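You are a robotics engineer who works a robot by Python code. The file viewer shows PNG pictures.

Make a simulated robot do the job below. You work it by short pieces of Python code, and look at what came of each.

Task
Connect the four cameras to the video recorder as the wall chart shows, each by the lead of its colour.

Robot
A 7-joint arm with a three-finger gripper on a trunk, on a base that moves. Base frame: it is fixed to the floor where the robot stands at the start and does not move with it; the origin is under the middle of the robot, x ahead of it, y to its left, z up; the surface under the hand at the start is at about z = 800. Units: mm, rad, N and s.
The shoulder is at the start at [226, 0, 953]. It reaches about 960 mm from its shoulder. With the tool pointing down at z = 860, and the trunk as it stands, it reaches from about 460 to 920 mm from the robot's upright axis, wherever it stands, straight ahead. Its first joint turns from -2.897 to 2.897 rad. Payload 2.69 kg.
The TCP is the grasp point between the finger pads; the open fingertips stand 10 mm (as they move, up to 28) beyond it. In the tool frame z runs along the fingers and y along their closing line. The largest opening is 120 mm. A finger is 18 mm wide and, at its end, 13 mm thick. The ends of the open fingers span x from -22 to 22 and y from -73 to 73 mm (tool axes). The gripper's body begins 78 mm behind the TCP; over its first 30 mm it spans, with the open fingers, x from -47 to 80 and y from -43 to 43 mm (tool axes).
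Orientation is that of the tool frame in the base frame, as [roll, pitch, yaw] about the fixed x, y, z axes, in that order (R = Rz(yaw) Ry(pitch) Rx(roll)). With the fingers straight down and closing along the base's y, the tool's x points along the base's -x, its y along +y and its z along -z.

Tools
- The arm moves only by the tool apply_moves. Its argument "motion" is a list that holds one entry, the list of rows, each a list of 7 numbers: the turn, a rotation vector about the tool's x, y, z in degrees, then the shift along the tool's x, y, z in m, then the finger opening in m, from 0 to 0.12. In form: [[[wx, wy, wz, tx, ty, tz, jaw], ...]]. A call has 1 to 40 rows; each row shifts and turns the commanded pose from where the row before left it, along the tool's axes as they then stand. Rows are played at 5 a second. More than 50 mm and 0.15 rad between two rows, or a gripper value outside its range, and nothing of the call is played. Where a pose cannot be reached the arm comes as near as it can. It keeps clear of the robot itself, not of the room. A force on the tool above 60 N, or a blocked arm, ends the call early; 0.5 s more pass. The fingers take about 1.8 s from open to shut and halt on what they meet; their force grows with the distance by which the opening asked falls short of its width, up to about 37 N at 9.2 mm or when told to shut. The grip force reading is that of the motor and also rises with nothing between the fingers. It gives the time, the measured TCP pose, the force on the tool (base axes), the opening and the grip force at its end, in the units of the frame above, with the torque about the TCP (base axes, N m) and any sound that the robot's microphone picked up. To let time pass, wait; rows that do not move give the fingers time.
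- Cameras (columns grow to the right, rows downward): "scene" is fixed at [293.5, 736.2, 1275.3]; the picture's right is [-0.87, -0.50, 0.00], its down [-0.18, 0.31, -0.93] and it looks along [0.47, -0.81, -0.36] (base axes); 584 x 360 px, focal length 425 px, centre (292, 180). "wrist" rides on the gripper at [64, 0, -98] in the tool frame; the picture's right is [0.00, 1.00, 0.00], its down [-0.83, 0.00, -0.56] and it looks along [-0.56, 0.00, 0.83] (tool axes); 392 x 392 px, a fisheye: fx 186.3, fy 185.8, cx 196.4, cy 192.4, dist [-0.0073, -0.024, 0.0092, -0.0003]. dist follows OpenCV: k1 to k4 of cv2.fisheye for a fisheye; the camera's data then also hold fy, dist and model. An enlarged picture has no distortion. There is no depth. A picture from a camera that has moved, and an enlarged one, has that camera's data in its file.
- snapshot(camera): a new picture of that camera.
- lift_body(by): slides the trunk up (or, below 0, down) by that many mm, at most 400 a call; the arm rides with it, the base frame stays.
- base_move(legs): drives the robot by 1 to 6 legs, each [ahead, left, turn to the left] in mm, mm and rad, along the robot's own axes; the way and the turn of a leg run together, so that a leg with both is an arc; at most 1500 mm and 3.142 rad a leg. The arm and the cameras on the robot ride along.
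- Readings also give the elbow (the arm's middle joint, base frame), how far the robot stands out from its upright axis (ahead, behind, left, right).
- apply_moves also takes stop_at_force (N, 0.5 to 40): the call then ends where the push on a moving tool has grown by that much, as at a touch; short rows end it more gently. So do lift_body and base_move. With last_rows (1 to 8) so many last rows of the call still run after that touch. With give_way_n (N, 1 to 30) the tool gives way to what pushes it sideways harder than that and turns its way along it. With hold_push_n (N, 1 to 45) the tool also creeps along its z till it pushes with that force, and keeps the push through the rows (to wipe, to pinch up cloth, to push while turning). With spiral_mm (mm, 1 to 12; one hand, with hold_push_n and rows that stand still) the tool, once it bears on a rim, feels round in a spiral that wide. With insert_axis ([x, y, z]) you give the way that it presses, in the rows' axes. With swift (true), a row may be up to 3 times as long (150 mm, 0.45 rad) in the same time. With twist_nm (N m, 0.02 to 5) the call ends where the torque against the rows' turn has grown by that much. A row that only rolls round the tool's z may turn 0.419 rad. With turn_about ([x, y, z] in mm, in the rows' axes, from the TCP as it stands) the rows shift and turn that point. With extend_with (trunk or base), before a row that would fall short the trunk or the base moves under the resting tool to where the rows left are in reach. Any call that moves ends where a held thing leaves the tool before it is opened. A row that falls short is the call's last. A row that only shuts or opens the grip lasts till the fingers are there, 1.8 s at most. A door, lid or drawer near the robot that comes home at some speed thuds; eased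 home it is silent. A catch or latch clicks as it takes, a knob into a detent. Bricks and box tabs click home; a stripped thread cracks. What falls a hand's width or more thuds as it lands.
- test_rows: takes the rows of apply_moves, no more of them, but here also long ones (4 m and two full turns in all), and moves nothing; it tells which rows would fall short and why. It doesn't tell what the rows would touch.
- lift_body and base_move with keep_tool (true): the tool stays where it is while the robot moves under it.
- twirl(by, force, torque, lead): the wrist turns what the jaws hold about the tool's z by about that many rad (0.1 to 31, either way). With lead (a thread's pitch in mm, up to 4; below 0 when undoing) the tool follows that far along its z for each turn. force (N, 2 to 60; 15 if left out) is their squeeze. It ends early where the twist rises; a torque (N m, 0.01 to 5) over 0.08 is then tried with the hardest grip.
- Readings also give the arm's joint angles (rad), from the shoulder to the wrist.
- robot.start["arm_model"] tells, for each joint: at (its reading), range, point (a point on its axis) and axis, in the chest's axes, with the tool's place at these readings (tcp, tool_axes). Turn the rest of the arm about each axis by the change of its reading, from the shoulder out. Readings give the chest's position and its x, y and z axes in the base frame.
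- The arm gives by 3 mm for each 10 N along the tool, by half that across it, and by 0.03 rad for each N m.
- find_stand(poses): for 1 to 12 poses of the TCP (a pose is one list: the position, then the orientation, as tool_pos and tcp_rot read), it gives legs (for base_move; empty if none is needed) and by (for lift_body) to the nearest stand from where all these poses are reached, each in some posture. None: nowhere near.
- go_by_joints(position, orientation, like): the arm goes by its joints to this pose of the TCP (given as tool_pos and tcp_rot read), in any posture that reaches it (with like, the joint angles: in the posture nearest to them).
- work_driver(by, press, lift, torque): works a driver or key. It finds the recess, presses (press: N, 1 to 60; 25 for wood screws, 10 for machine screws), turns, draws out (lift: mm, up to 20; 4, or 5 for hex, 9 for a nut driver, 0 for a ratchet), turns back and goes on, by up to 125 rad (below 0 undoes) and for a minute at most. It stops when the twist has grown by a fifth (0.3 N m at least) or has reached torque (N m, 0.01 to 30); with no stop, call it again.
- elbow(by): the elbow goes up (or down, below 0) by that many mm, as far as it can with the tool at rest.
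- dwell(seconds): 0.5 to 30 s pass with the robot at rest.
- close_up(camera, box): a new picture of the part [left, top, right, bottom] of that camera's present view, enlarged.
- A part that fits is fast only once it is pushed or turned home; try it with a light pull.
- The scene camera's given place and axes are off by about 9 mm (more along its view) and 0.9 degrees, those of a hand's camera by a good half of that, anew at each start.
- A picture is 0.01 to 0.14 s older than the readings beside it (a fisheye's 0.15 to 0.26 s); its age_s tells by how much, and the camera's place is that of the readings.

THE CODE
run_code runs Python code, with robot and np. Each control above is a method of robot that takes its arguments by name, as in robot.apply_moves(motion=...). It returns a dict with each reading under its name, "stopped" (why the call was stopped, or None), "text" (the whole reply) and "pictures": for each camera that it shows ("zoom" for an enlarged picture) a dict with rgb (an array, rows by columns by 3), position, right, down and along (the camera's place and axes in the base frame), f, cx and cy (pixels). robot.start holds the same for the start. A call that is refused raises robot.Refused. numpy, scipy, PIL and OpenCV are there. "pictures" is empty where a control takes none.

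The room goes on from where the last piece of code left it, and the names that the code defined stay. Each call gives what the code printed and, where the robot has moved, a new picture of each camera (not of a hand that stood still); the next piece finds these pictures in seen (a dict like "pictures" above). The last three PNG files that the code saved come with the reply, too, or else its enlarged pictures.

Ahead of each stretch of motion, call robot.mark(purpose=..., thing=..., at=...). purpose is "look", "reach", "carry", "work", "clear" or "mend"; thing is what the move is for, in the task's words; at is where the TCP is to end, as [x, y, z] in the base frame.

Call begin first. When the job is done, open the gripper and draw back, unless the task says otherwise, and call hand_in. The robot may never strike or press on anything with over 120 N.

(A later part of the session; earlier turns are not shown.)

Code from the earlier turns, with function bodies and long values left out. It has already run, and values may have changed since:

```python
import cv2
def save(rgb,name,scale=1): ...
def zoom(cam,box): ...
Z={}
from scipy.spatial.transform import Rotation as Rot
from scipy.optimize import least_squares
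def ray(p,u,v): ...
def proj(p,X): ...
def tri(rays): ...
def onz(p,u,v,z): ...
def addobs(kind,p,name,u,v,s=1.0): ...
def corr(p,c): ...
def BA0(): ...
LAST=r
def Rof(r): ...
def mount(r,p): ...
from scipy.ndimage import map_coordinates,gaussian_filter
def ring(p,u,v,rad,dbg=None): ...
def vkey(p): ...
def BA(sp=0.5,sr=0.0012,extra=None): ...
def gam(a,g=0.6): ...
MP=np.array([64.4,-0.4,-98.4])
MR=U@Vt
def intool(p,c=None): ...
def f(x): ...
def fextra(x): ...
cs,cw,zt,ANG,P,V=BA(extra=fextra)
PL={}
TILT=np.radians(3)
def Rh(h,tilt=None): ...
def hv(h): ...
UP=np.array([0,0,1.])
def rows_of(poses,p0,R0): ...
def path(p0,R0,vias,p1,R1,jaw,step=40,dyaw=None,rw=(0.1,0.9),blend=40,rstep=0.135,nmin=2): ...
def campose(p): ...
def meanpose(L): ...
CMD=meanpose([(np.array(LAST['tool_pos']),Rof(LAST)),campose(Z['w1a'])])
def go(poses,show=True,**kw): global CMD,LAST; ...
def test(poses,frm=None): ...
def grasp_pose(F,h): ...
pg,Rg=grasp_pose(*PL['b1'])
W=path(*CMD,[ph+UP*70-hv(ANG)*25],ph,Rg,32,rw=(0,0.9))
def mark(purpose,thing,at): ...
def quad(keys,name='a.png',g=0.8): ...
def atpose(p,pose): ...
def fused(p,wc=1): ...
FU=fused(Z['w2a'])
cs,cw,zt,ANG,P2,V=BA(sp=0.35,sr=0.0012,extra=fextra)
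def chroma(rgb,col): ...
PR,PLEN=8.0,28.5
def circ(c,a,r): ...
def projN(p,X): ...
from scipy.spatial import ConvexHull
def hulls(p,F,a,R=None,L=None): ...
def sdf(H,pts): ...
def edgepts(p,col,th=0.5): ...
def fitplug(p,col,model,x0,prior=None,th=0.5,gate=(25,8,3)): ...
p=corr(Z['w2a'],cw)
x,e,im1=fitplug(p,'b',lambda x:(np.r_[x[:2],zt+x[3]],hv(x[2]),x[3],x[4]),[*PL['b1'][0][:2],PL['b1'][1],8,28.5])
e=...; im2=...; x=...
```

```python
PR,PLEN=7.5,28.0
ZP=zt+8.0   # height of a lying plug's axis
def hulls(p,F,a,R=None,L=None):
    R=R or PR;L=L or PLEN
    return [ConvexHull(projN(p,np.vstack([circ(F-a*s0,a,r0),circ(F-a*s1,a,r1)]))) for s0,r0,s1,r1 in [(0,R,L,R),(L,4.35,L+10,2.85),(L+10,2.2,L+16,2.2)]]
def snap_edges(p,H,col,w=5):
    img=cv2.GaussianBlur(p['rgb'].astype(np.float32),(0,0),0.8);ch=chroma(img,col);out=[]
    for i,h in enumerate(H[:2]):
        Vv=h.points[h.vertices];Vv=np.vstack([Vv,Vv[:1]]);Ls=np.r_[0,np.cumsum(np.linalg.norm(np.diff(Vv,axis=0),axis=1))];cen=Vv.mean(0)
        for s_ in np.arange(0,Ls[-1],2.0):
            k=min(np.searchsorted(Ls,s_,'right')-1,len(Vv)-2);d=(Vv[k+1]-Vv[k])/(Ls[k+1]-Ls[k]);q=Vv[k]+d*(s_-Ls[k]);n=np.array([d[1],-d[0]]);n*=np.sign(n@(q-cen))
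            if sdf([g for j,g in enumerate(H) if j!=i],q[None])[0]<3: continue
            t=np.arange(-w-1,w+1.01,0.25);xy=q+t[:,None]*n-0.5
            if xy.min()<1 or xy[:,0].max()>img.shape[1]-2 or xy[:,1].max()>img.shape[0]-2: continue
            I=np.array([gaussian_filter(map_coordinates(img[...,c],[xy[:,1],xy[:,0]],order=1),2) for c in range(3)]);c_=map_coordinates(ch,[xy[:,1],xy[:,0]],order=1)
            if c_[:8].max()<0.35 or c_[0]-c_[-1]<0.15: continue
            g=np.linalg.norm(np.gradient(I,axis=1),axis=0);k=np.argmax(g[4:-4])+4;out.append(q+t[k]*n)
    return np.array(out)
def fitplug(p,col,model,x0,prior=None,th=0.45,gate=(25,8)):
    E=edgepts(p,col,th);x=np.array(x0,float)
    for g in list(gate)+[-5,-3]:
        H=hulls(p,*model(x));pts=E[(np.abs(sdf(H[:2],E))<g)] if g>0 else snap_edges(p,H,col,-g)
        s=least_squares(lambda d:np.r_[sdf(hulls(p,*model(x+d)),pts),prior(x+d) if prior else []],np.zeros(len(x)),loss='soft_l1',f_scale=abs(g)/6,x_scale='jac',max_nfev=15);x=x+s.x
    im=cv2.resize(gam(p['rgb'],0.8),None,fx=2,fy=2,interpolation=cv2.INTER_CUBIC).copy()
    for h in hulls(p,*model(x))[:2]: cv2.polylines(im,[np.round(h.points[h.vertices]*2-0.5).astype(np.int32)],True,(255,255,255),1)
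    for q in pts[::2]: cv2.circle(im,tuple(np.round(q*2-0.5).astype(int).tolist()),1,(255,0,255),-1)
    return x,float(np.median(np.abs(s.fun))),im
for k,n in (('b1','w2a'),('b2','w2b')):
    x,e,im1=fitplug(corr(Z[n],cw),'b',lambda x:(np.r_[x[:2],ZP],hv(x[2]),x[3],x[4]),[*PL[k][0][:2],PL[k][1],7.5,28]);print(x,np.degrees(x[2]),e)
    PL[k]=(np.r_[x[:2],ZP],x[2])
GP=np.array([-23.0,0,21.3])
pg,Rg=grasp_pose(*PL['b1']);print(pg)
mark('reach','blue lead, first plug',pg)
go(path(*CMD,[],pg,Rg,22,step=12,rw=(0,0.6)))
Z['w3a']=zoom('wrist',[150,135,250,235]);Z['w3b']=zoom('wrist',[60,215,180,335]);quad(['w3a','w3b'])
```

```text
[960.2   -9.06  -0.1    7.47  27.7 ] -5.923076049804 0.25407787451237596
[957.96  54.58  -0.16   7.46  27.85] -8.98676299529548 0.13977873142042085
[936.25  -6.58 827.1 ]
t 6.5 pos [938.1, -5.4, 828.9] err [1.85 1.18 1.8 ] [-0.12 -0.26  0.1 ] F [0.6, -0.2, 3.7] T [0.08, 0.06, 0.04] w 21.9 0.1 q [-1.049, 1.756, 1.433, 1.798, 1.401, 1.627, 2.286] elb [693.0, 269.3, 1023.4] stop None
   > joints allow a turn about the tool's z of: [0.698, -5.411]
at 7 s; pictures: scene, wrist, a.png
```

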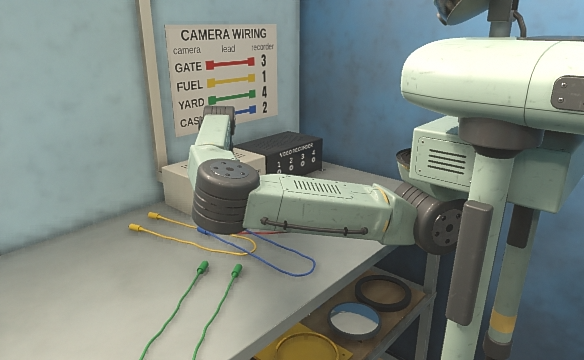

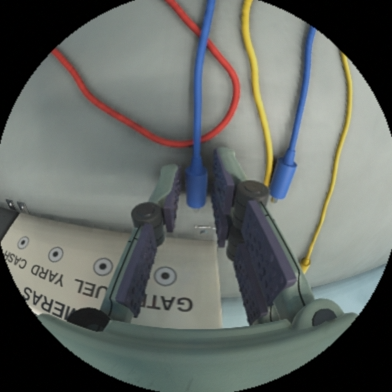

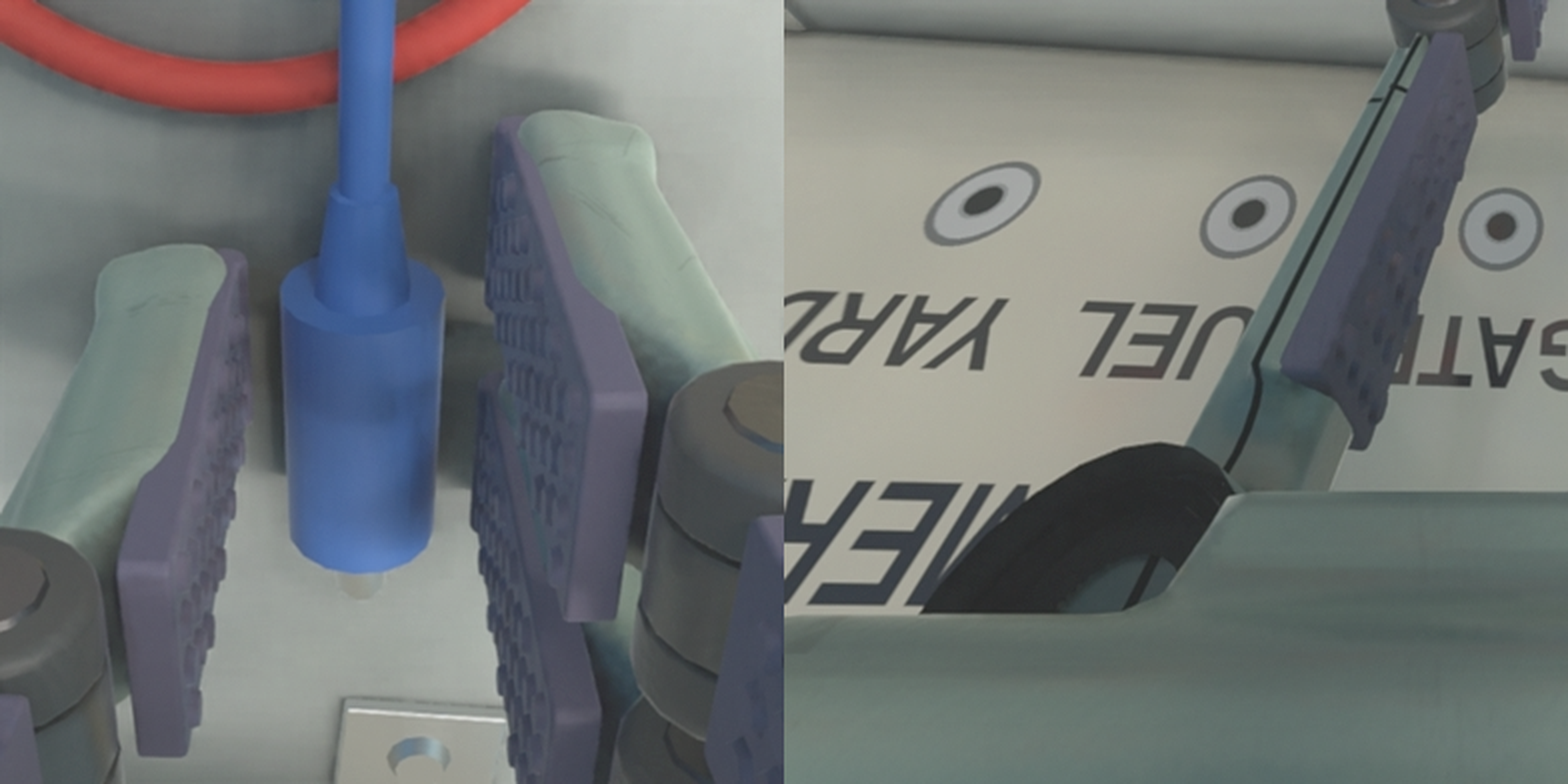

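```python
def cperr(p): a,b=campose(p);return a-CMD[0],np.degrees(Rot.from_matrix(b@CMD[1].T).as_rotvec())
print(cperr(Z['w3a']))
def axis_t(yaw,pit): return np.array([-np.cos(yaw)*np.cos(pit),np.sin(yaw)*np.cos(pit),np.sin(pit)])
def inhand(p,col,x0=None,sz=3,sp=0.05):
    x0=np.array(x0 if x0 is not None else [*GP,0,TILT])
    x,e,im=fitplug(intool(p),col,lambda x:(x[:3],axis_t(x[3],x[4])),x0,prior=lambda x:[(x[2]-x0[2])/sz,(x[4]-x0[4])/sp])
    print('in hand',x[:3],'yaw,pitch',np.degrees(x[3:]),round(e,2));return x,im
x,im=inhand(Z['w3a'],'b')
FU=fused(Z['w3a'],0)
for k in ['w3a','w3b']: Z[k]=atpose(Z[k],FU)
x2,e,im1=fitplug(corr(Z['w3a'],cw),'b',lambda x:(np.r_[x[:2],ZP],hv(x[2]),x[3],x[4]),[*PL['b1'][0][:2],PL['b1'][1],7.5,28]);print(x2,np.degrees(x2[2]),e,FU[1].T@(np.r_[x2[:2],ZP]-FU[0]))
for k,n,u,w,rad in [('GATE','w3b',1501-784,229,20),('FUEL','w3b',1248-784,216,22),('YARD','w3b',982-784,203,24)]:
    c,ab,e=ring(Z[n],u/2,w/2,rad);print(k,c-[u/2,w/2],proj(corr(Z[n],cw),P[k])-c,np.array(ab),round(e,3));addobs('w',Z[n],k,*c,0.5)
addobs('w',Z['w3a'],'b1e',364/2,194/2,1.5)
for u,v,sg in [(247,256,-1),(496,124,1),(478,384,1)]:
    o,d=ray(intool(Z['w3a']),u/2,v/2);print(o+d*(sg*10.95-o[1])/d[1])
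save(np.hstack([im,im1]),'a.png')
```

```text
(array([ 1.35, -0.43,  3.03]), array([ 0.07, -0.03,  0.21]))
in hand [-20.69  -0.33  23.59] yaw,pitch [0.07 5.23] 0.21
[959.91  -8.76  -0.1    7.53  27.82] -5.7016124904565295 0.276466222880174 [-20.94  -0.33  23.66]
GATE [-0.17 -0.13] [ 0.6  -0.71] [33.68 37.09] 0.003
FUEL [0.06 0.17] [ 1.5  -0.85] [29.87 44.97] 0.002
YARD [0.77 0.12] [ 2.24 -0.95] [26.4  54.75] 0.004
[  9.24 -10.95  24.09]
[22.18 10.95 23.33]
[-4.55 10.95 24.67]
at 7 s; pictures: a.png
```

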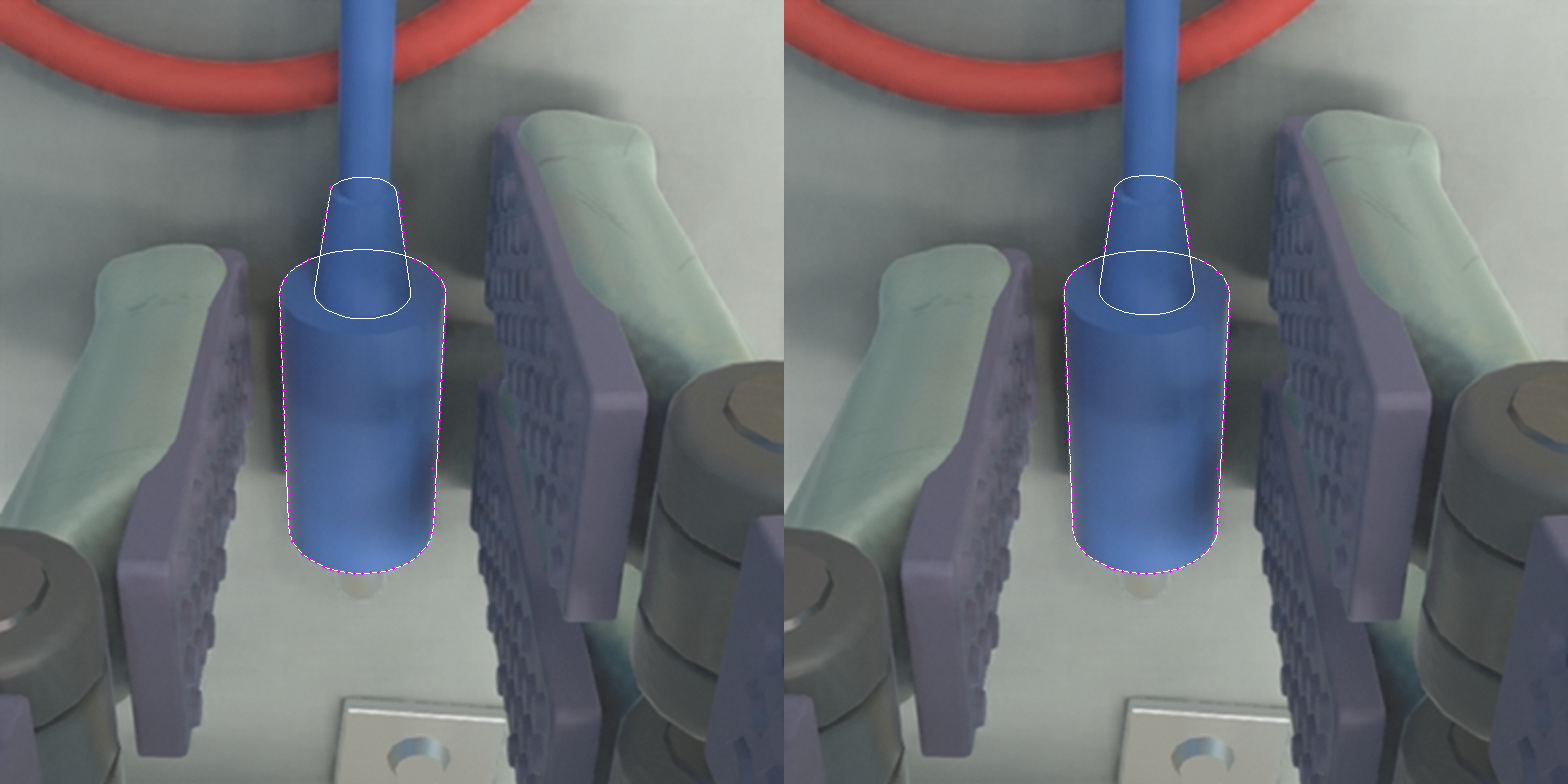

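```python
CMD=(CMD[0]+np.array([1.2,0.45,0.9]),CMD[1])
p1=CMD[0]-hv(PL['b1'][1])*2.5-CMD[1][:,1]*0.3
go([(p1,CMD[1],22),(p1,CMD[1],22),(p1,CMD[1],0)])
Z['w4a']=zoom('wrist',[165,150,230,215]);print(cperr(Z['w4a']))
x,im=inhand(Z['w4a'],'b',[-23,0,23,0,TILT]);save(im,'a.png')
```

```text
t 7.7 pos [935.9, -5.5, 827.4] err [ 0.97  0.67 -0.6 ] [ 0.4  -0.37  0.07] F [-0.2, 2.3, 3.0] T [0.1, 0.02, 0.02] w 14.6 30.9 q [-1.054, 1.758, 1.433, 1.812, 1.405, 1.627, 2.279] elb [690.5, 271.3, 1023.0] stop None
   > mean force: [1.77, 1.02, 4.25]
   > joints allow a turn about the tool's z of: [0.698, -5.411]
(array([ 0.77, -0.43,  1.62]), array([ 0.41, -0.22,  0.08]))
in hand [-23.79  -0.02  22.04] yaw,pitch [0.01 3.08] 0.5
at 8 s; pictures: scene, wrist, a.png
```

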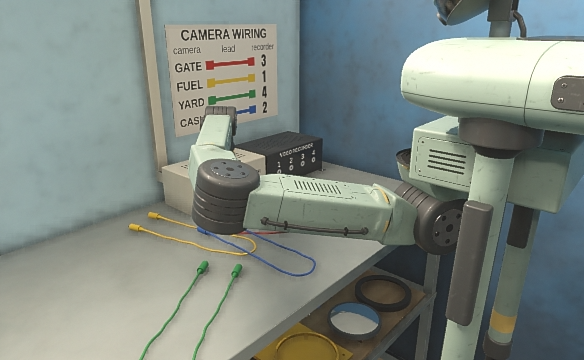

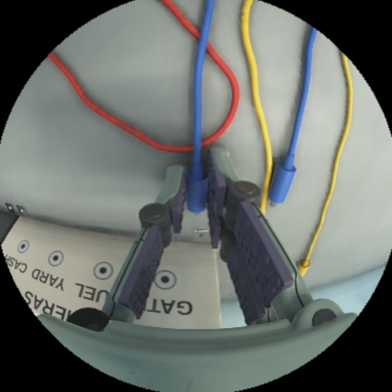

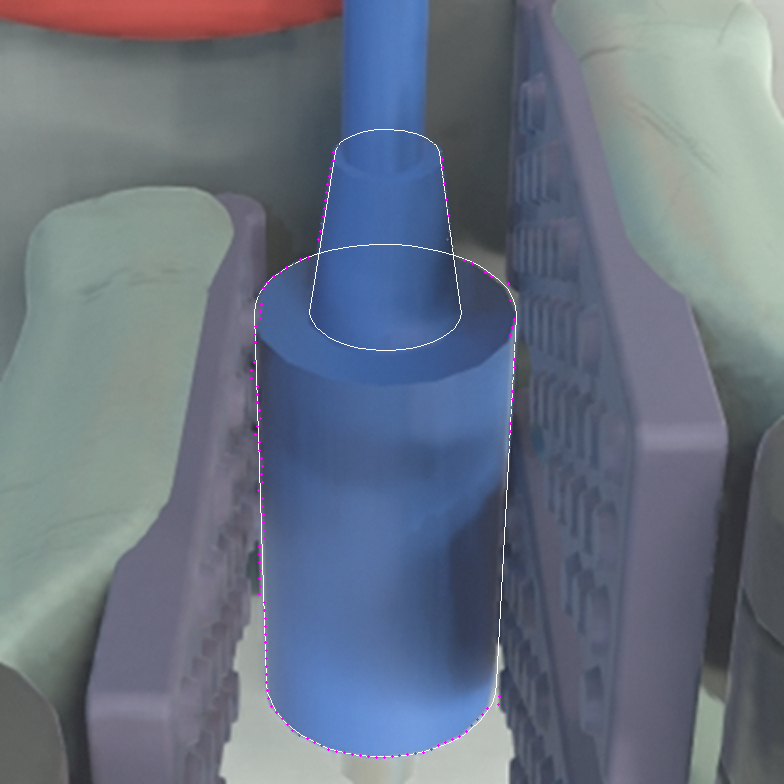

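```python
HX=x
N=hv(ANG);T=np.cross(UP,N)
def ins_pose(name,hx,off,dz=0,dv=0):
    R=Rh(ANG-hx[3],hx[4]);return P[name]-hv(ANG)*off+UP*dz+T*dv-R@hx[:3],R
pp,Rp=ins_pose('2',HX,22)
mark('carry','blue lead to recorder socket 2',ins_pose('2',HX,0)[0])
W=path(*CMD,[CMD[0]+UP*55-N*5,pp-N*35+UP*8],pp,Rp,0,step=35,rw=(0.2,0.8))
go(W)
Z['w5a']=zoom('wrist',[158,160,238,240]);print(cperr(Z['w5a']))
x,im=inhand(Z['w5a'],'b',HX);save(im,'a.png')
```

```text
t 11.4 pos [899.0, -351.3, 862.6] err [ 0.07  0.05 -2.1 ] [-0.2   0.03 -0.12] F [0.0, 0.3, -0.4] T [-0.03, -0.03, -0.03] w 14.6 37.0 q [-0.206, 1.852, 1.529, 1.367, 1.353, 1.646, 1.974] elb [779.9, -8.8, 1055.6] stop None
   > joints allow a turn about the tool's z of: [1.047, -5.061]
(array([ 0.86, -0.85, -0.1 ]), array([-0.08,  0.1 , -0.06]))
in hand [-24.35  -0.13  22.3 ] yaw,pitch [-0.37  1.  ] 0.66
at 12 s; pictures: scene, wrist, a.png
```

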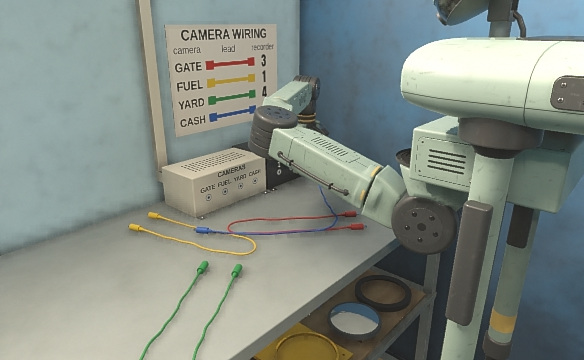

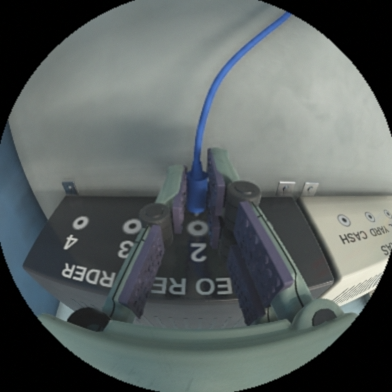

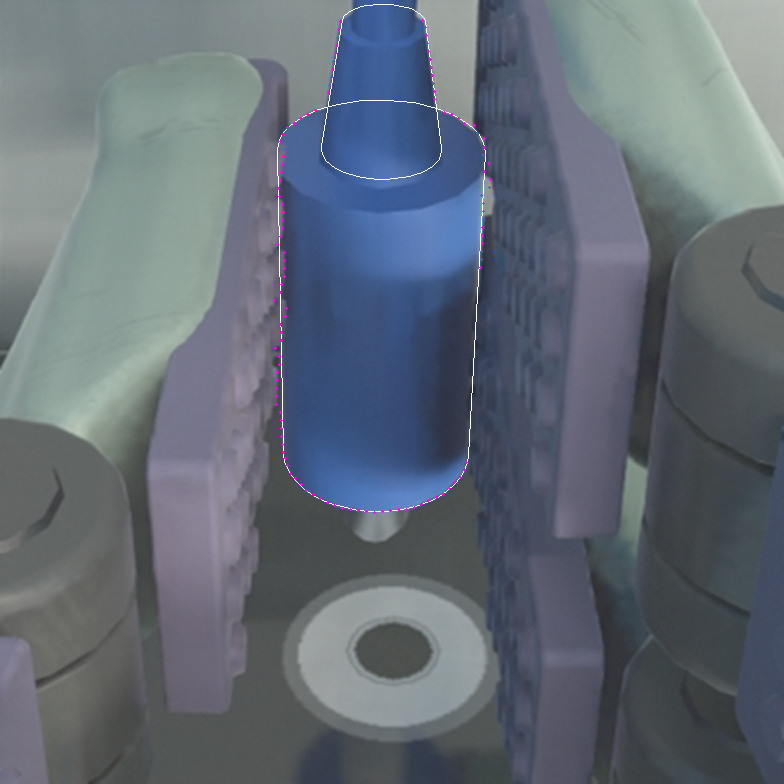

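```python
def wcam(pose):
    return corr(atpose(robot.start['pictures']['wrist'],pose),cw)
def zoom_at(X,pose,half=33):
    c=proj(wcam(pose),X);c=np.clip(c,half,392-half)
    return zoom('wrist',[float(c[0]-half),float(c[1]-half),float(c[0]+half),float(c[1]+half)])
RR=8.0
def see_socks(names,FU,add=True):
    out=[]
    for k in names:
        p=atpose(zoom_at(P[k],FU,28),FU);q=corr(p,cw);C=projN(q,circ(P[k],hv(ANG),RR))
        (cx,cy),ab0,_=cv2.fitEllipse(C.astype(np.float32));c0=np.array([cx,cy])
        c,ab,e=ring(p,cx-0.5,cy-0.5,max(ab0)/2*0.9);c=c+proj(q,P[k])-c0
        print(k,c-proj(q,P[k]),'ring r',np.array(ab)/ab0*RR,round(e,3))
        out.append((k,p,c,e))
        if add and e<0.008: addobs('w',p,k,*c,0.7)
    return out
def locate(obs,FU):
    def pose(x): return FU[0]+x[:3],Rot.from_rotvec(x[3:]).as_matrix()@FU[1]
    s=least_squares(lambda x:np.r_[x[:3]/1.0,x[3:]/0.0015,np.concatenate([(proj(corr(atpose(p,pose(x)),cw),P[k])-c)/0.7 for k,p,c,e in obs if e<0.008])],np.zeros(6),x_scale='jac')
    print('pose corr',s.x[:3],np.degrees(s.x[3:]),'cost',round(s.cost,2));return pose(s.x)
def rel(pose,hx,name):
    F=pose[0]+pose[1]@hx[:3];a=pose[1]@axis_t(hx[3],hx[4]);B=np.array([hv(ANG),np.cross(UP,hv(ANG)),UP])
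    print('face rel',B@(F-P[name]),'tip rel',B@(F+8*a-P[name]),'axis deg',np.degrees(B@a)[1:]);return B@(F-P[name])
FU=fused(Z['w5a'])
ob=see_socks(['2','4','CASH','YARD'],FU)
quad([o[1]['rgb'] for o in ob])
VP=locate(ob,FU)
x,im=inhand(Z['w5a'],'b',[-24,0,22.4,0,TILT],sz=0.05,sp=0.002)
rel(VP,x,'2')
cs,cw,zt,ANG,P2,V=BA(sp=0.45,sr=0.0012,extra=fextra);P.update(P2);print(V)
VP=locate(ob,FU)
x,im=inhand(Z['w5a'],'b',[-24,0,22.4,0,TILT],sz=0.05,sp=0.002)
rel(VP,x,'2');save(im,'b.png')
```

```text
2 [ 8.39 12.92] ring r [8.23 8.25] 0.002
4 [-3.54  9.15] ring r [8.31 8.27] 0.003
CASH [9.71 4.54] ring r [8.18 8.25] 0.004
YARD [10.2  15.96] ring r [17.94 10.42] 0.057
pose corr [ 0.07 -1.04 -2.39] [ 0.11 -0.01 -0.02] cost 4.82
in hand [-24.01  -0.14  22.19] yaw,pitch [-0.36  2.93] 0.53
face rel [-21.16  -1.35  -3.28] tip rel [-13.16  -1.41  -3.27] axis deg [-0.45  0.11]
cs [-4.21  2.12  1.66] [ 0.69 -0.44 -0.08] cw [-0.59 -4.44  6.97] [ 0.09  0.16 -0.09] sd [0.16 0.64 0.79] [0.1  0.06 0.04]
zt 800.23 CASH [ 974.96 -204.03  845.24] [1.03 0.54 0.34 0.98] ang -0.1931 pitch,gap [ 56.11 102.26] cost 19.6 123
{(423.8, -191.7, 1169.7): array([-0.12, -0.54,  0.49,  0.  ,  0.  ,  0.  ]), (592.4, -201.6, 1168.7): array([-0.03, -0.01,  0.2 ,  0.  , -0.  , -0.  ]), (868.7, -0.4, 962.5): array([ 0.2 ,  0.39, -1.08, -0.  , -0.  , -0.  ]), (868.5, 0.4, 924.2): array([ 0.05,  0.4 , -0.14, -0.  , -0.  , -0.  ]), (831.0, -338.4, 958.8): array([-0.2 , -0.7 ,  0.98,  0.  ,  0.  ,  0.  ])}
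pose corr [-0.05 -0.16 -1.36] [ 0.09 -0.01 -0.01] cost 1.8
in hand [-24.    -0.14  22.26] yaw,pitch [-0.35  2.93] 0.51
face rel [-20.86  -1.36  -3.59] tip rel [-12.86  -1.42  -3.57] axis deg [-0.45  0.12]
at 12 s; pictures: a.png, b.png
```

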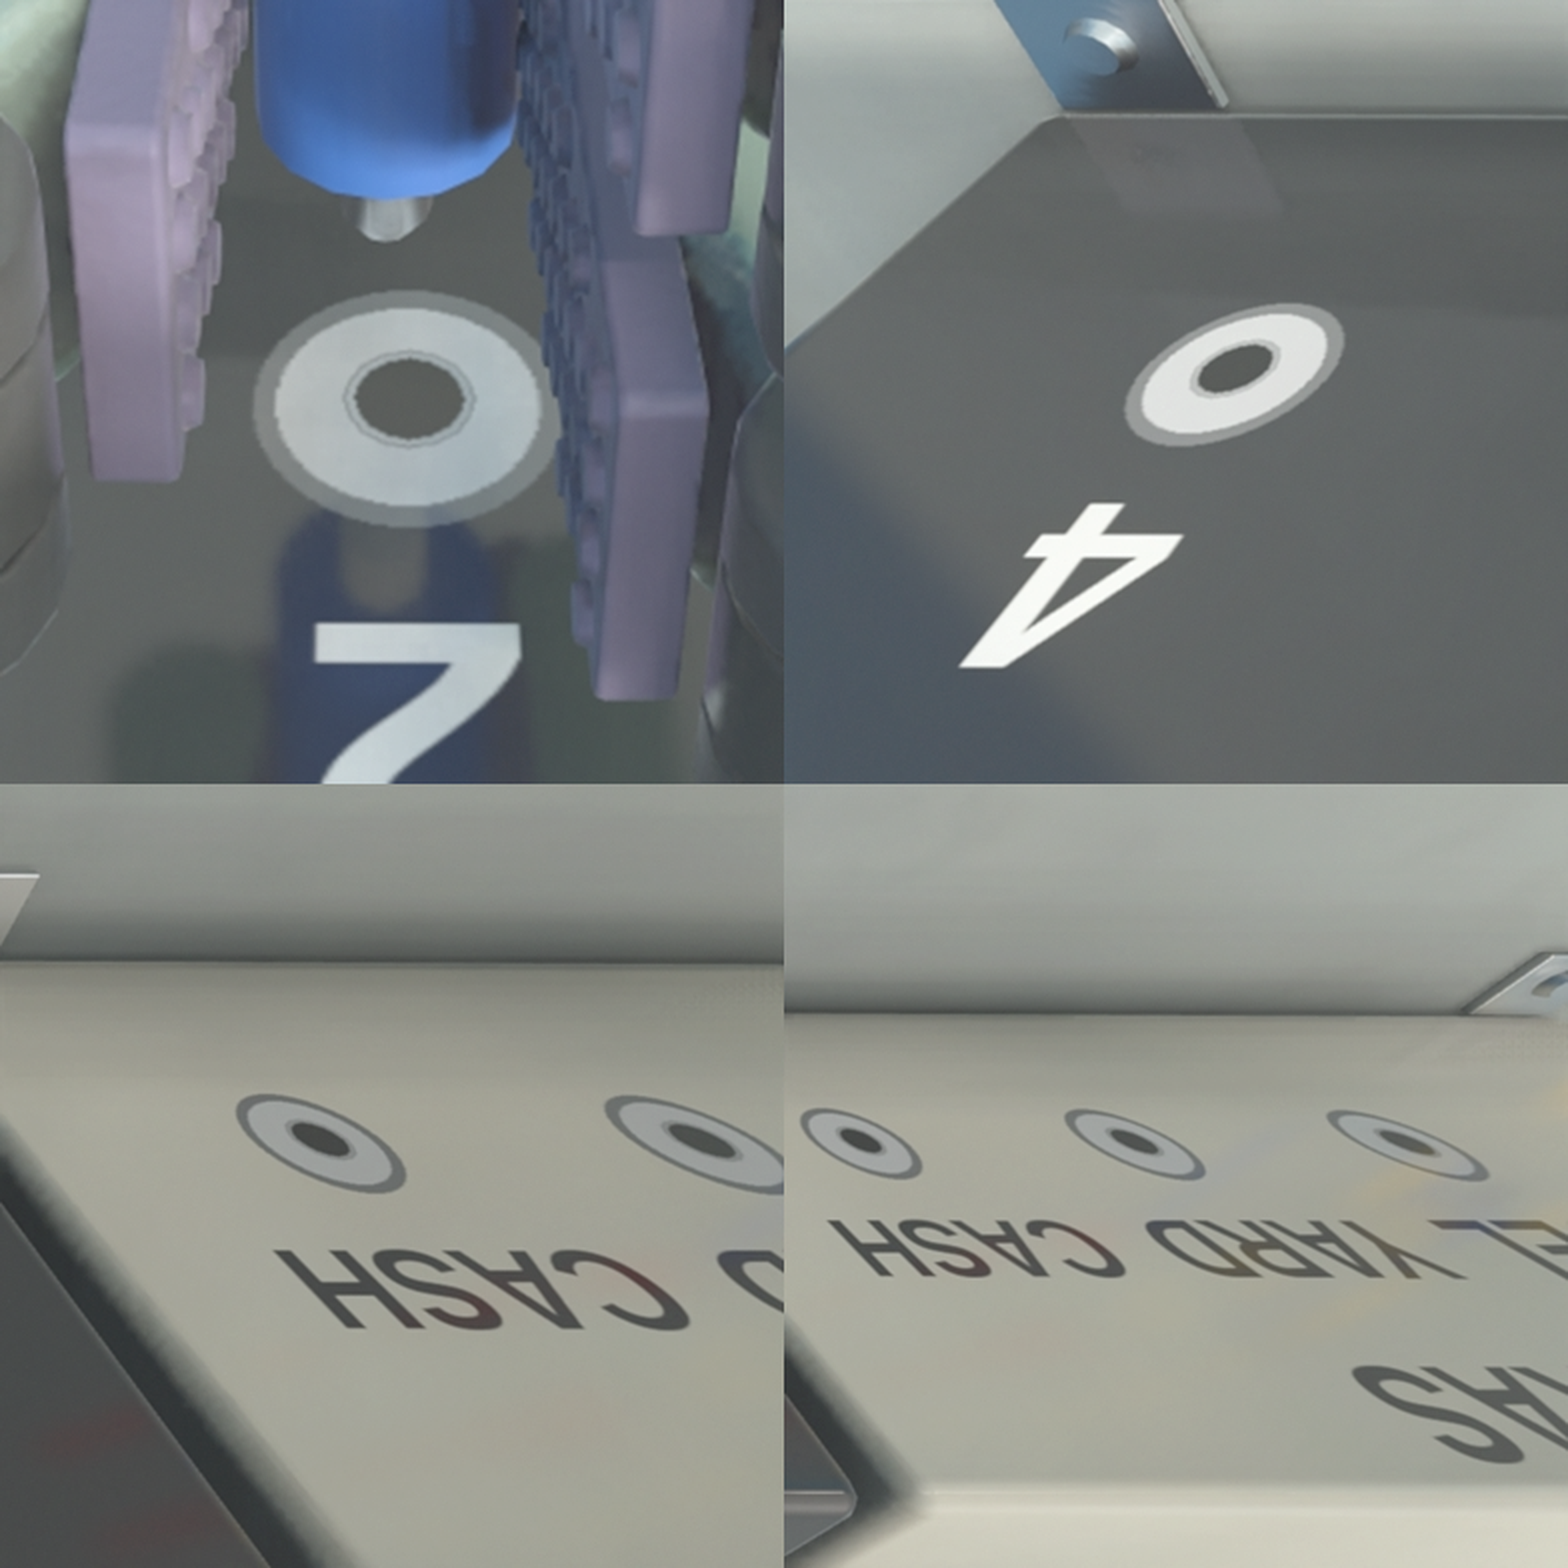

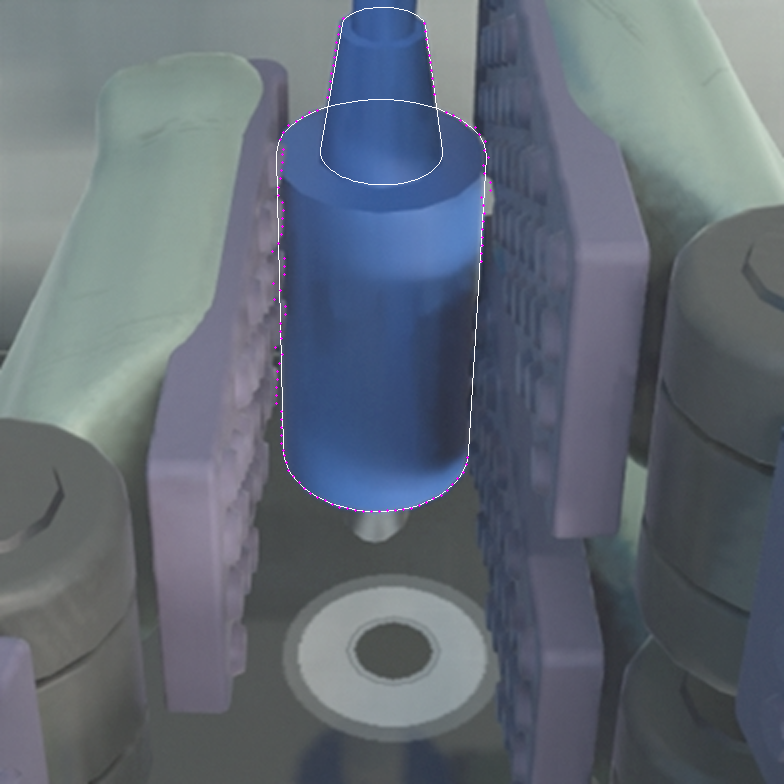

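```python
N=hv(ANG);T=np.cross(UP,N);RR=8.23
def overlay(p,pose,hx,name,fn='b.png',mirror=True,g=0.55):
    q=corr(atpose(p,pose),cw);F=pose[0]+pose[1]@hx[:3];a=pose[1]@axis_t(hx[3],hx[4])
    im=cv2.resize(gam(p['rgb'],g),None,fx=3,fy=3,interpolation=cv2.INTER_CUBIC).copy()
    Cs=[circ(F,a,7.5),circ(F,a,2.7),circ(F+8*a,a,1.5)]
    if mirror: Cs+=[C-2*np.outer((C-P[name])@N,N) for C in Cs]
    for C in Cs+[circ(P[name],N,RR)]:
        for u in projN(q,C): cv2.circle(im,tuple(np.round(u*3-0.5).astype(int).tolist()),1,(255,0,0),-1)
    save(im,fn)
HX=x
overlay(ob[0][1],VP,HX,'2')
```

```text
at 12 s; pictures: b.png
```

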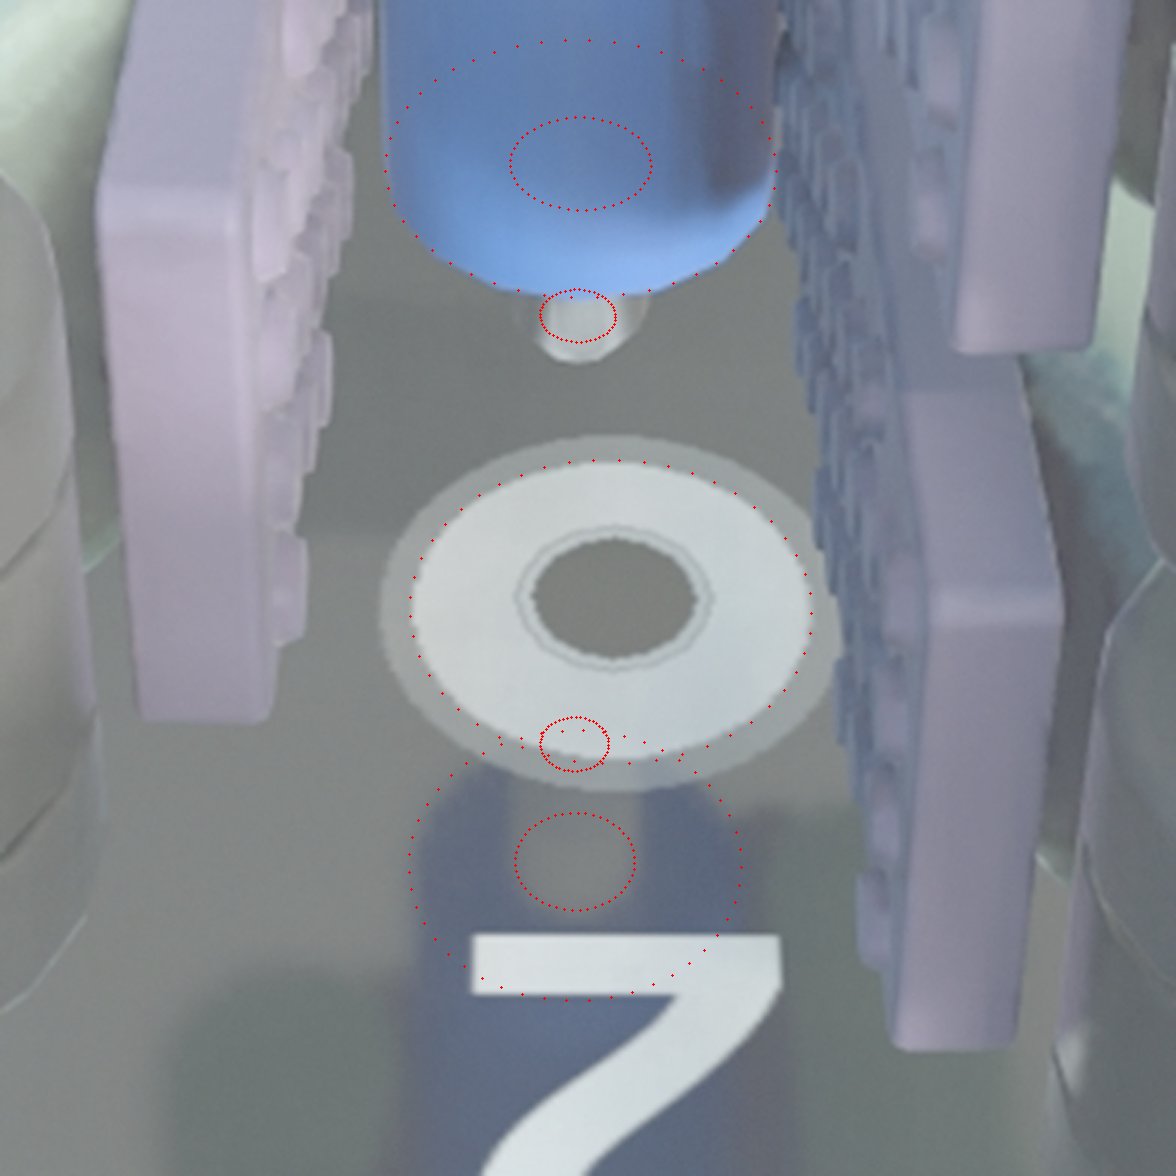

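```python
def B3(): return np.array([hv(ANG),np.cross(UP,hv(ANG)),UP])
d=rel(VP,HX,'2')
mark('work','blue lead into recorder socket 2',CMD[0]-B3().T@d)
p1=CMD[0]+B3().T@(np.array([-12,0,0])-d)
go(path(*CMD,[p1-N*3],p1,CMD[1],0,step=5))
def measure(col,name,socks,hx):
    p=zoom('wrist',[158,160,238,240]);FU=fused(p,0)
    ob=see_socks(socks,FU,add=False);VP=locate(ob,FU)
    x,im=inhand(p,col,[*hx[:3],0,TILT],sz=0.02,sp=0.002)
    print('vis-cmd',B3()@(VP[0]-CMD[0]))
    d=rel(VP,x,name);overlay(p,VP,x,name,'a.png',mirror=name.isdigit(),g=0.7);return VP,x,d
VP,HX,d=measure('b','2',['2','4','CASH'],HX)
```

```text
face rel [-20.86  -1.36  -3.59] tip rel [-12.86  -1.42  -3.57] axis deg [-0.45  0.12]
t 12.4 pos [907.9, -351.7, 867.2] err [ 0.01  0.02 -1.09] [-0.2   0.03 -0.12] F [-0.3, 0.0, 0.6] T [-0.02, -0.01, 0.03] w 14.6 36.7 q [-0.194, 1.854, 1.529, 1.325, 1.354, 1.655, 2.002] elb [780.3, -7.9, 1056.5] stop None
   > joints allow a turn about the tool's z of: [0.873, -5.061]
2 [9.6  5.06] ring r [8.07 8.14] 0.004
4 [1.99 3.2 ] ring r [8.18 8.14] 0.003
CASH [ 2.62 12.82] ring r [14.47  9.28] 0.038
pose corr [-0.04 -1.15 -1.04] [ 0.01  0.   -0.01] cost 1.25
in hand [-23.99  -0.14  22.26] yaw,pitch [-0.36  2.95] 0.5
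vis-cmd [ 0.22 -1.22 -1.21]
face rel [-12.15  -0.9    0.87] tip rel [-4.15 -0.97  0.88] axis deg [-0.49  0.06]
at 12 s; pictures: scene, wrist, a.png
```

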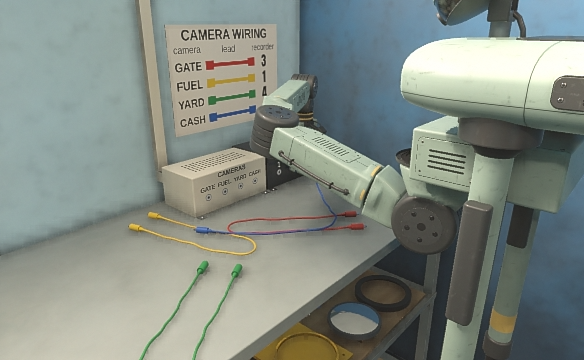

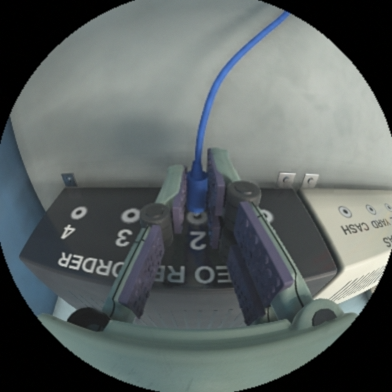

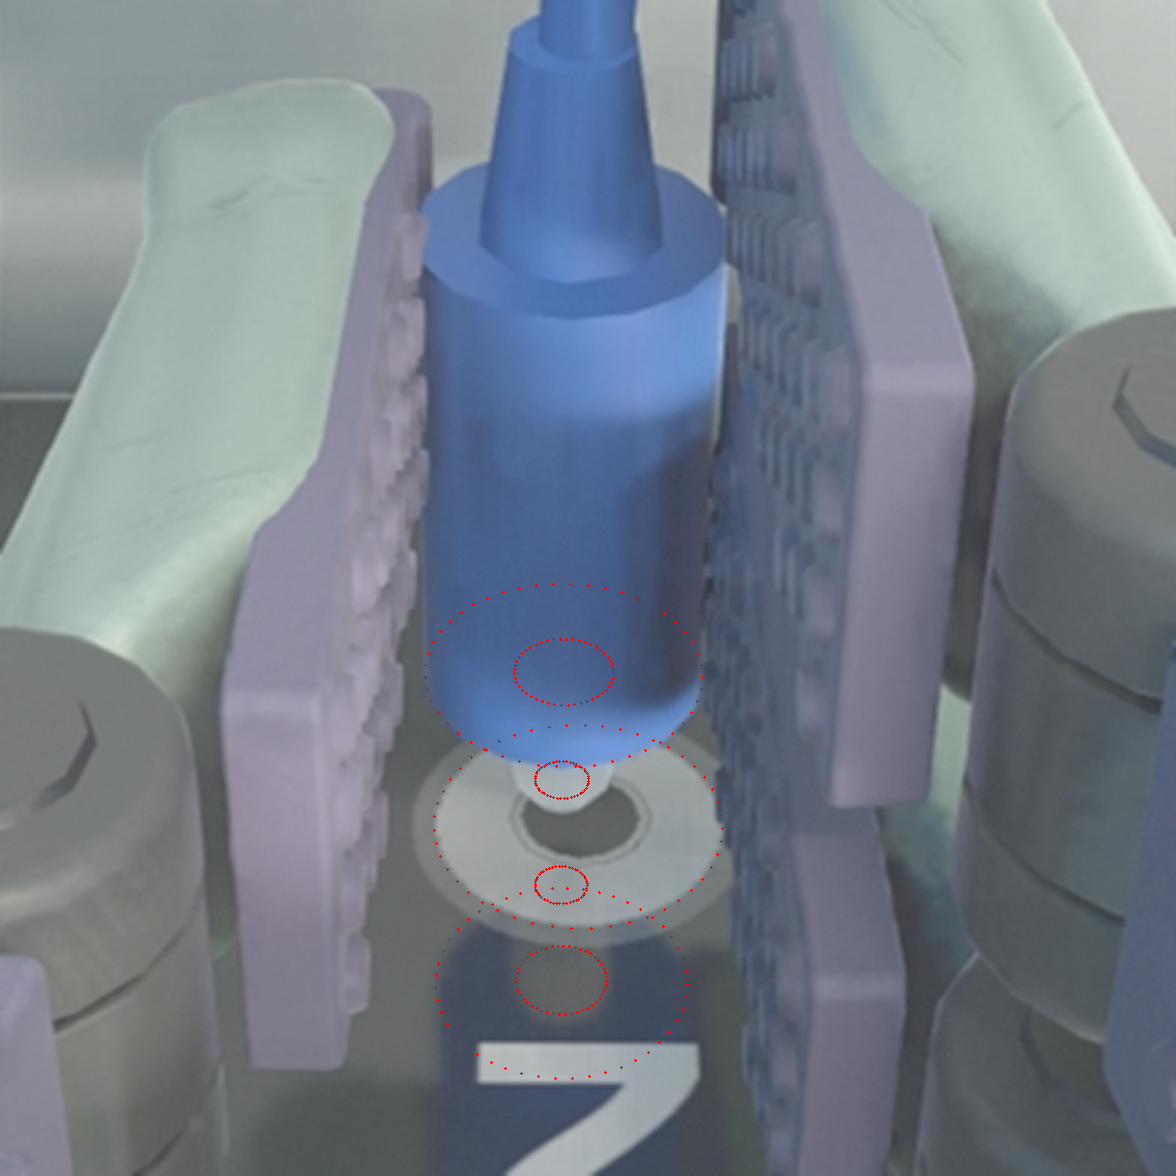

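```python
def push(d,extra=3.5,force=15):
    base=CMD[0]-B3().T@d;R=CMD[1]
    us=np.linspace(d[0],extra,int(np.ceil((extra-d[0])/2.0))+1)[1:]
    r=go([(base+N*u,R,0) for u in us],stop_at_force=force);return base,r
HOME,r=push(d)
def look_in(col,name,socks,hx):
    p=zoom('wrist',[158,160,238,240]);FU=fused(p,0)
    ob=see_socks(socks,FU,add=False);VP=locate(ob,FU) if any(o[3]<0.008 for o in ob) else FU
    x,im=inhand(p,col,[*hx[:3],0,TILT],sz=0.02,sp=0.002)
    print('F table',B3()@LAST['wrist_force'],'vis-cmd',B3()@(VP[0]-CMD[0]))
    d=rel(VP,x,name);overlay(p,VP,x,name,'a.png',mirror=False,g=0.7);return VP,x,d
def ring2(p,C):
    # ring edge by search about a predicted ellipse
    g=gaussian_filter(p['rgb'].astype(float).mean(2),0.8)
    (cx,cy),(A,B),an=cv2.fitEllipse(C.astype(np.float32));an=np.radians(an)
    M=np.array([[np.cos(an),-np.sin(an)],[np.sin(an),np.cos(an)]])@np.diag([A/2,B/2]);c=np.array([cx,cy])-0.5
    D=(M@np.array([np.cos(np.linspace(0,2*np.pi,72,endpoint=False)),np.sin(np.linspace(0,2*np.pi,72,endpoint=False))])).T
    sm=lambda Q:map_coordinates(g,[Q[...,1],Q[...,0]],order=1,mode='nearest')
    G=np.mgrid[-24:25:2,-24:25:2].reshape(2,-1).T+c
    sc_=2*sm(G[:,None]+0.55*D).mean(1)-2*sm(G[:,None]+0.28*D).mean(1)+sm(G[:,None]+0.9*D).mean(1)-sm(G[:,None]+1.08*D).mean(1)
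    c=G[np.argmax(sc_)]
    for it in range(2):
        t=np.arange(0.8,1.2,0.004);I=gaussian_filter(sm(c+t[None,:,None]*D[:,None]),(0,4));pts=(c+t[np.argmin(np.gradient(I,axis=1),1)][:,None]*D).astype(np.float32)
        Mi=np.linalg.inv(M)
        s=least_squares(lambda x:np.linalg.norm((pts-x[:2])@Mi.T,axis=1)-x[2],[*c,1],loss='cauchy',f_scale=0.01);c=s.x[:2]
    return c+0.5-[cx,cy],s.x[2],float(np.median(np.abs(s.fun)))
def see_socks(names,FU,add=False):
    out=[]
    for k in names:
        p=atpose(zoom_at(P[k],FU,28),FU);q=corr(p,cw);dc,sc_,e=ring2(p,projN(q,circ(P[k],N,RR)));c=proj(q,P[k])+dc
        print(k,dc,round(sc_,3),round(e,3),end=' | ');out.append((k,p,c,e*0.6))
        if add and e<0.012: addobs('w',p,k,*c,0.7)
    print();return out
VP,x,d=look_in('b','2',['4','CASH','YARD'],HX)
```

```text
t 14.3 pos [918.6, -352.6, 865.9] err [-4.82  1.24 -1.52] [ 0.1   0.67 -0.23] F [-10.5, 3.0, -1.3] T [0.05, 0.22, 0.03] w 14.6 37.1 q [-0.169, 1.845, 1.538, 1.255, 1.354, 1.667, 2.049] elb [779.5, -16.8, 1052.4] stop None
   > joints allow a turn about the tool's z of: [0.873, -5.061]
   > heard: snap
4 [1.54 0.34] 0.981 0.005 | CASH [-0.59  0.91] 0.978 0.005 | YARD [-0.63  0.95] 0.968 0.011 | 
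pose corr [-0.3  -0.04  0.1 ] [-0.03  0.01  0.03] cost 0.17
in hand [-24.06  -0.07  22.26] yaw,pitch [-0.23  2.54] 0.44
F table [-10.88   0.93  -1.3 ] vis-cmd [-4.72 -0.89 -0.9 ]
face rel [-1.62  0.41  0.01] tip rel [ 6.38  0.35 -0.02] axis deg [-0.45 -0.23]
at 14 s; pictures: scene, wrist, a.png
```

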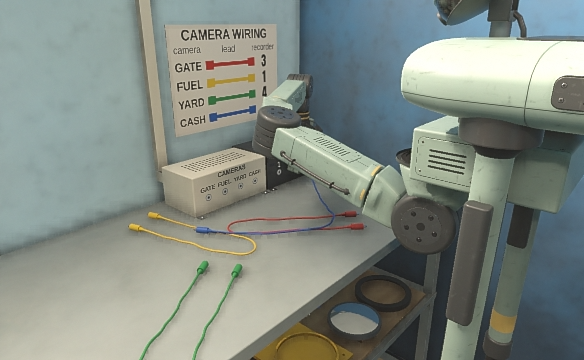

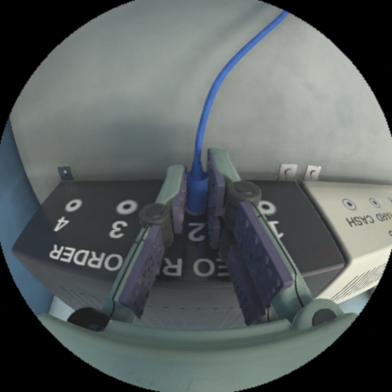

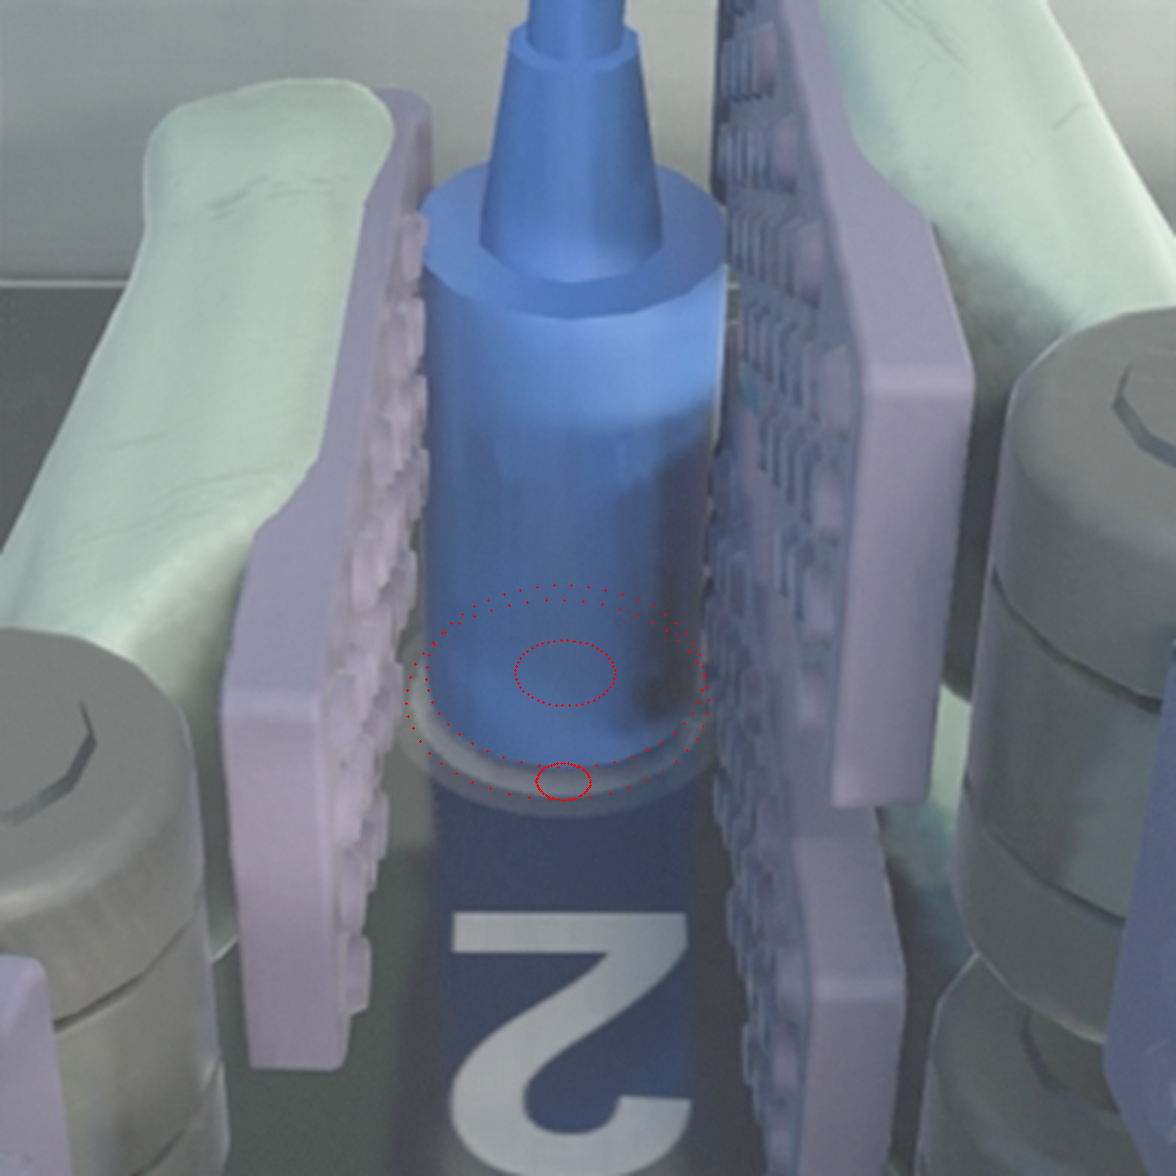

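```python
go([(CMD[0]+N*u,CMD[1],0) for u in (1.7,3.4)])
VP,x,d=look_in('b','2',['4','3','CASH','YARD'],HX)
```

```text
t 15.0 pos [918.8, -352.8, 866.1] err [-7.96  1.69 -1.32] [ 0.37  1.08 -0.22] F [-21.0, 9.0, 0.1] T [0.17, 0.36, 0.15] w 14.6 36.4 q [-0.161, 1.843, 1.541, 1.239, 1.351, 1.674, 2.056] elb [780.1, -21.9, 1049.7] stop None
   > joints allow a turn about the tool's z of: [0.873, -5.061]
4 [-1.42 -4.16] 0.985 0.006 | 3 [ 0.04 -6.03] 0.982 0.006 | CASH [ 3.56 -2.03] 0.982 0.006 | YARD [ 3.94 -1.43] 0.977 0.013 | 
pose corr [ 0.97 -0.45 -0.1 ] [-0.04  0.    0.03] cost 0.86
in hand [-24.45  -0.02  22.24] yaw,pitch [-0.19  0.95] 0.73
F table [-22.34   4.8    0.1 ] vis-cmd [-6.16 -1.07 -0.75]
face rel [0.57 0.33 0.  ] tip rel [8.57 0.27 0.13] axis deg [-0.39  0.95]
at 15 s; pictures: scene, wrist, a.png
```

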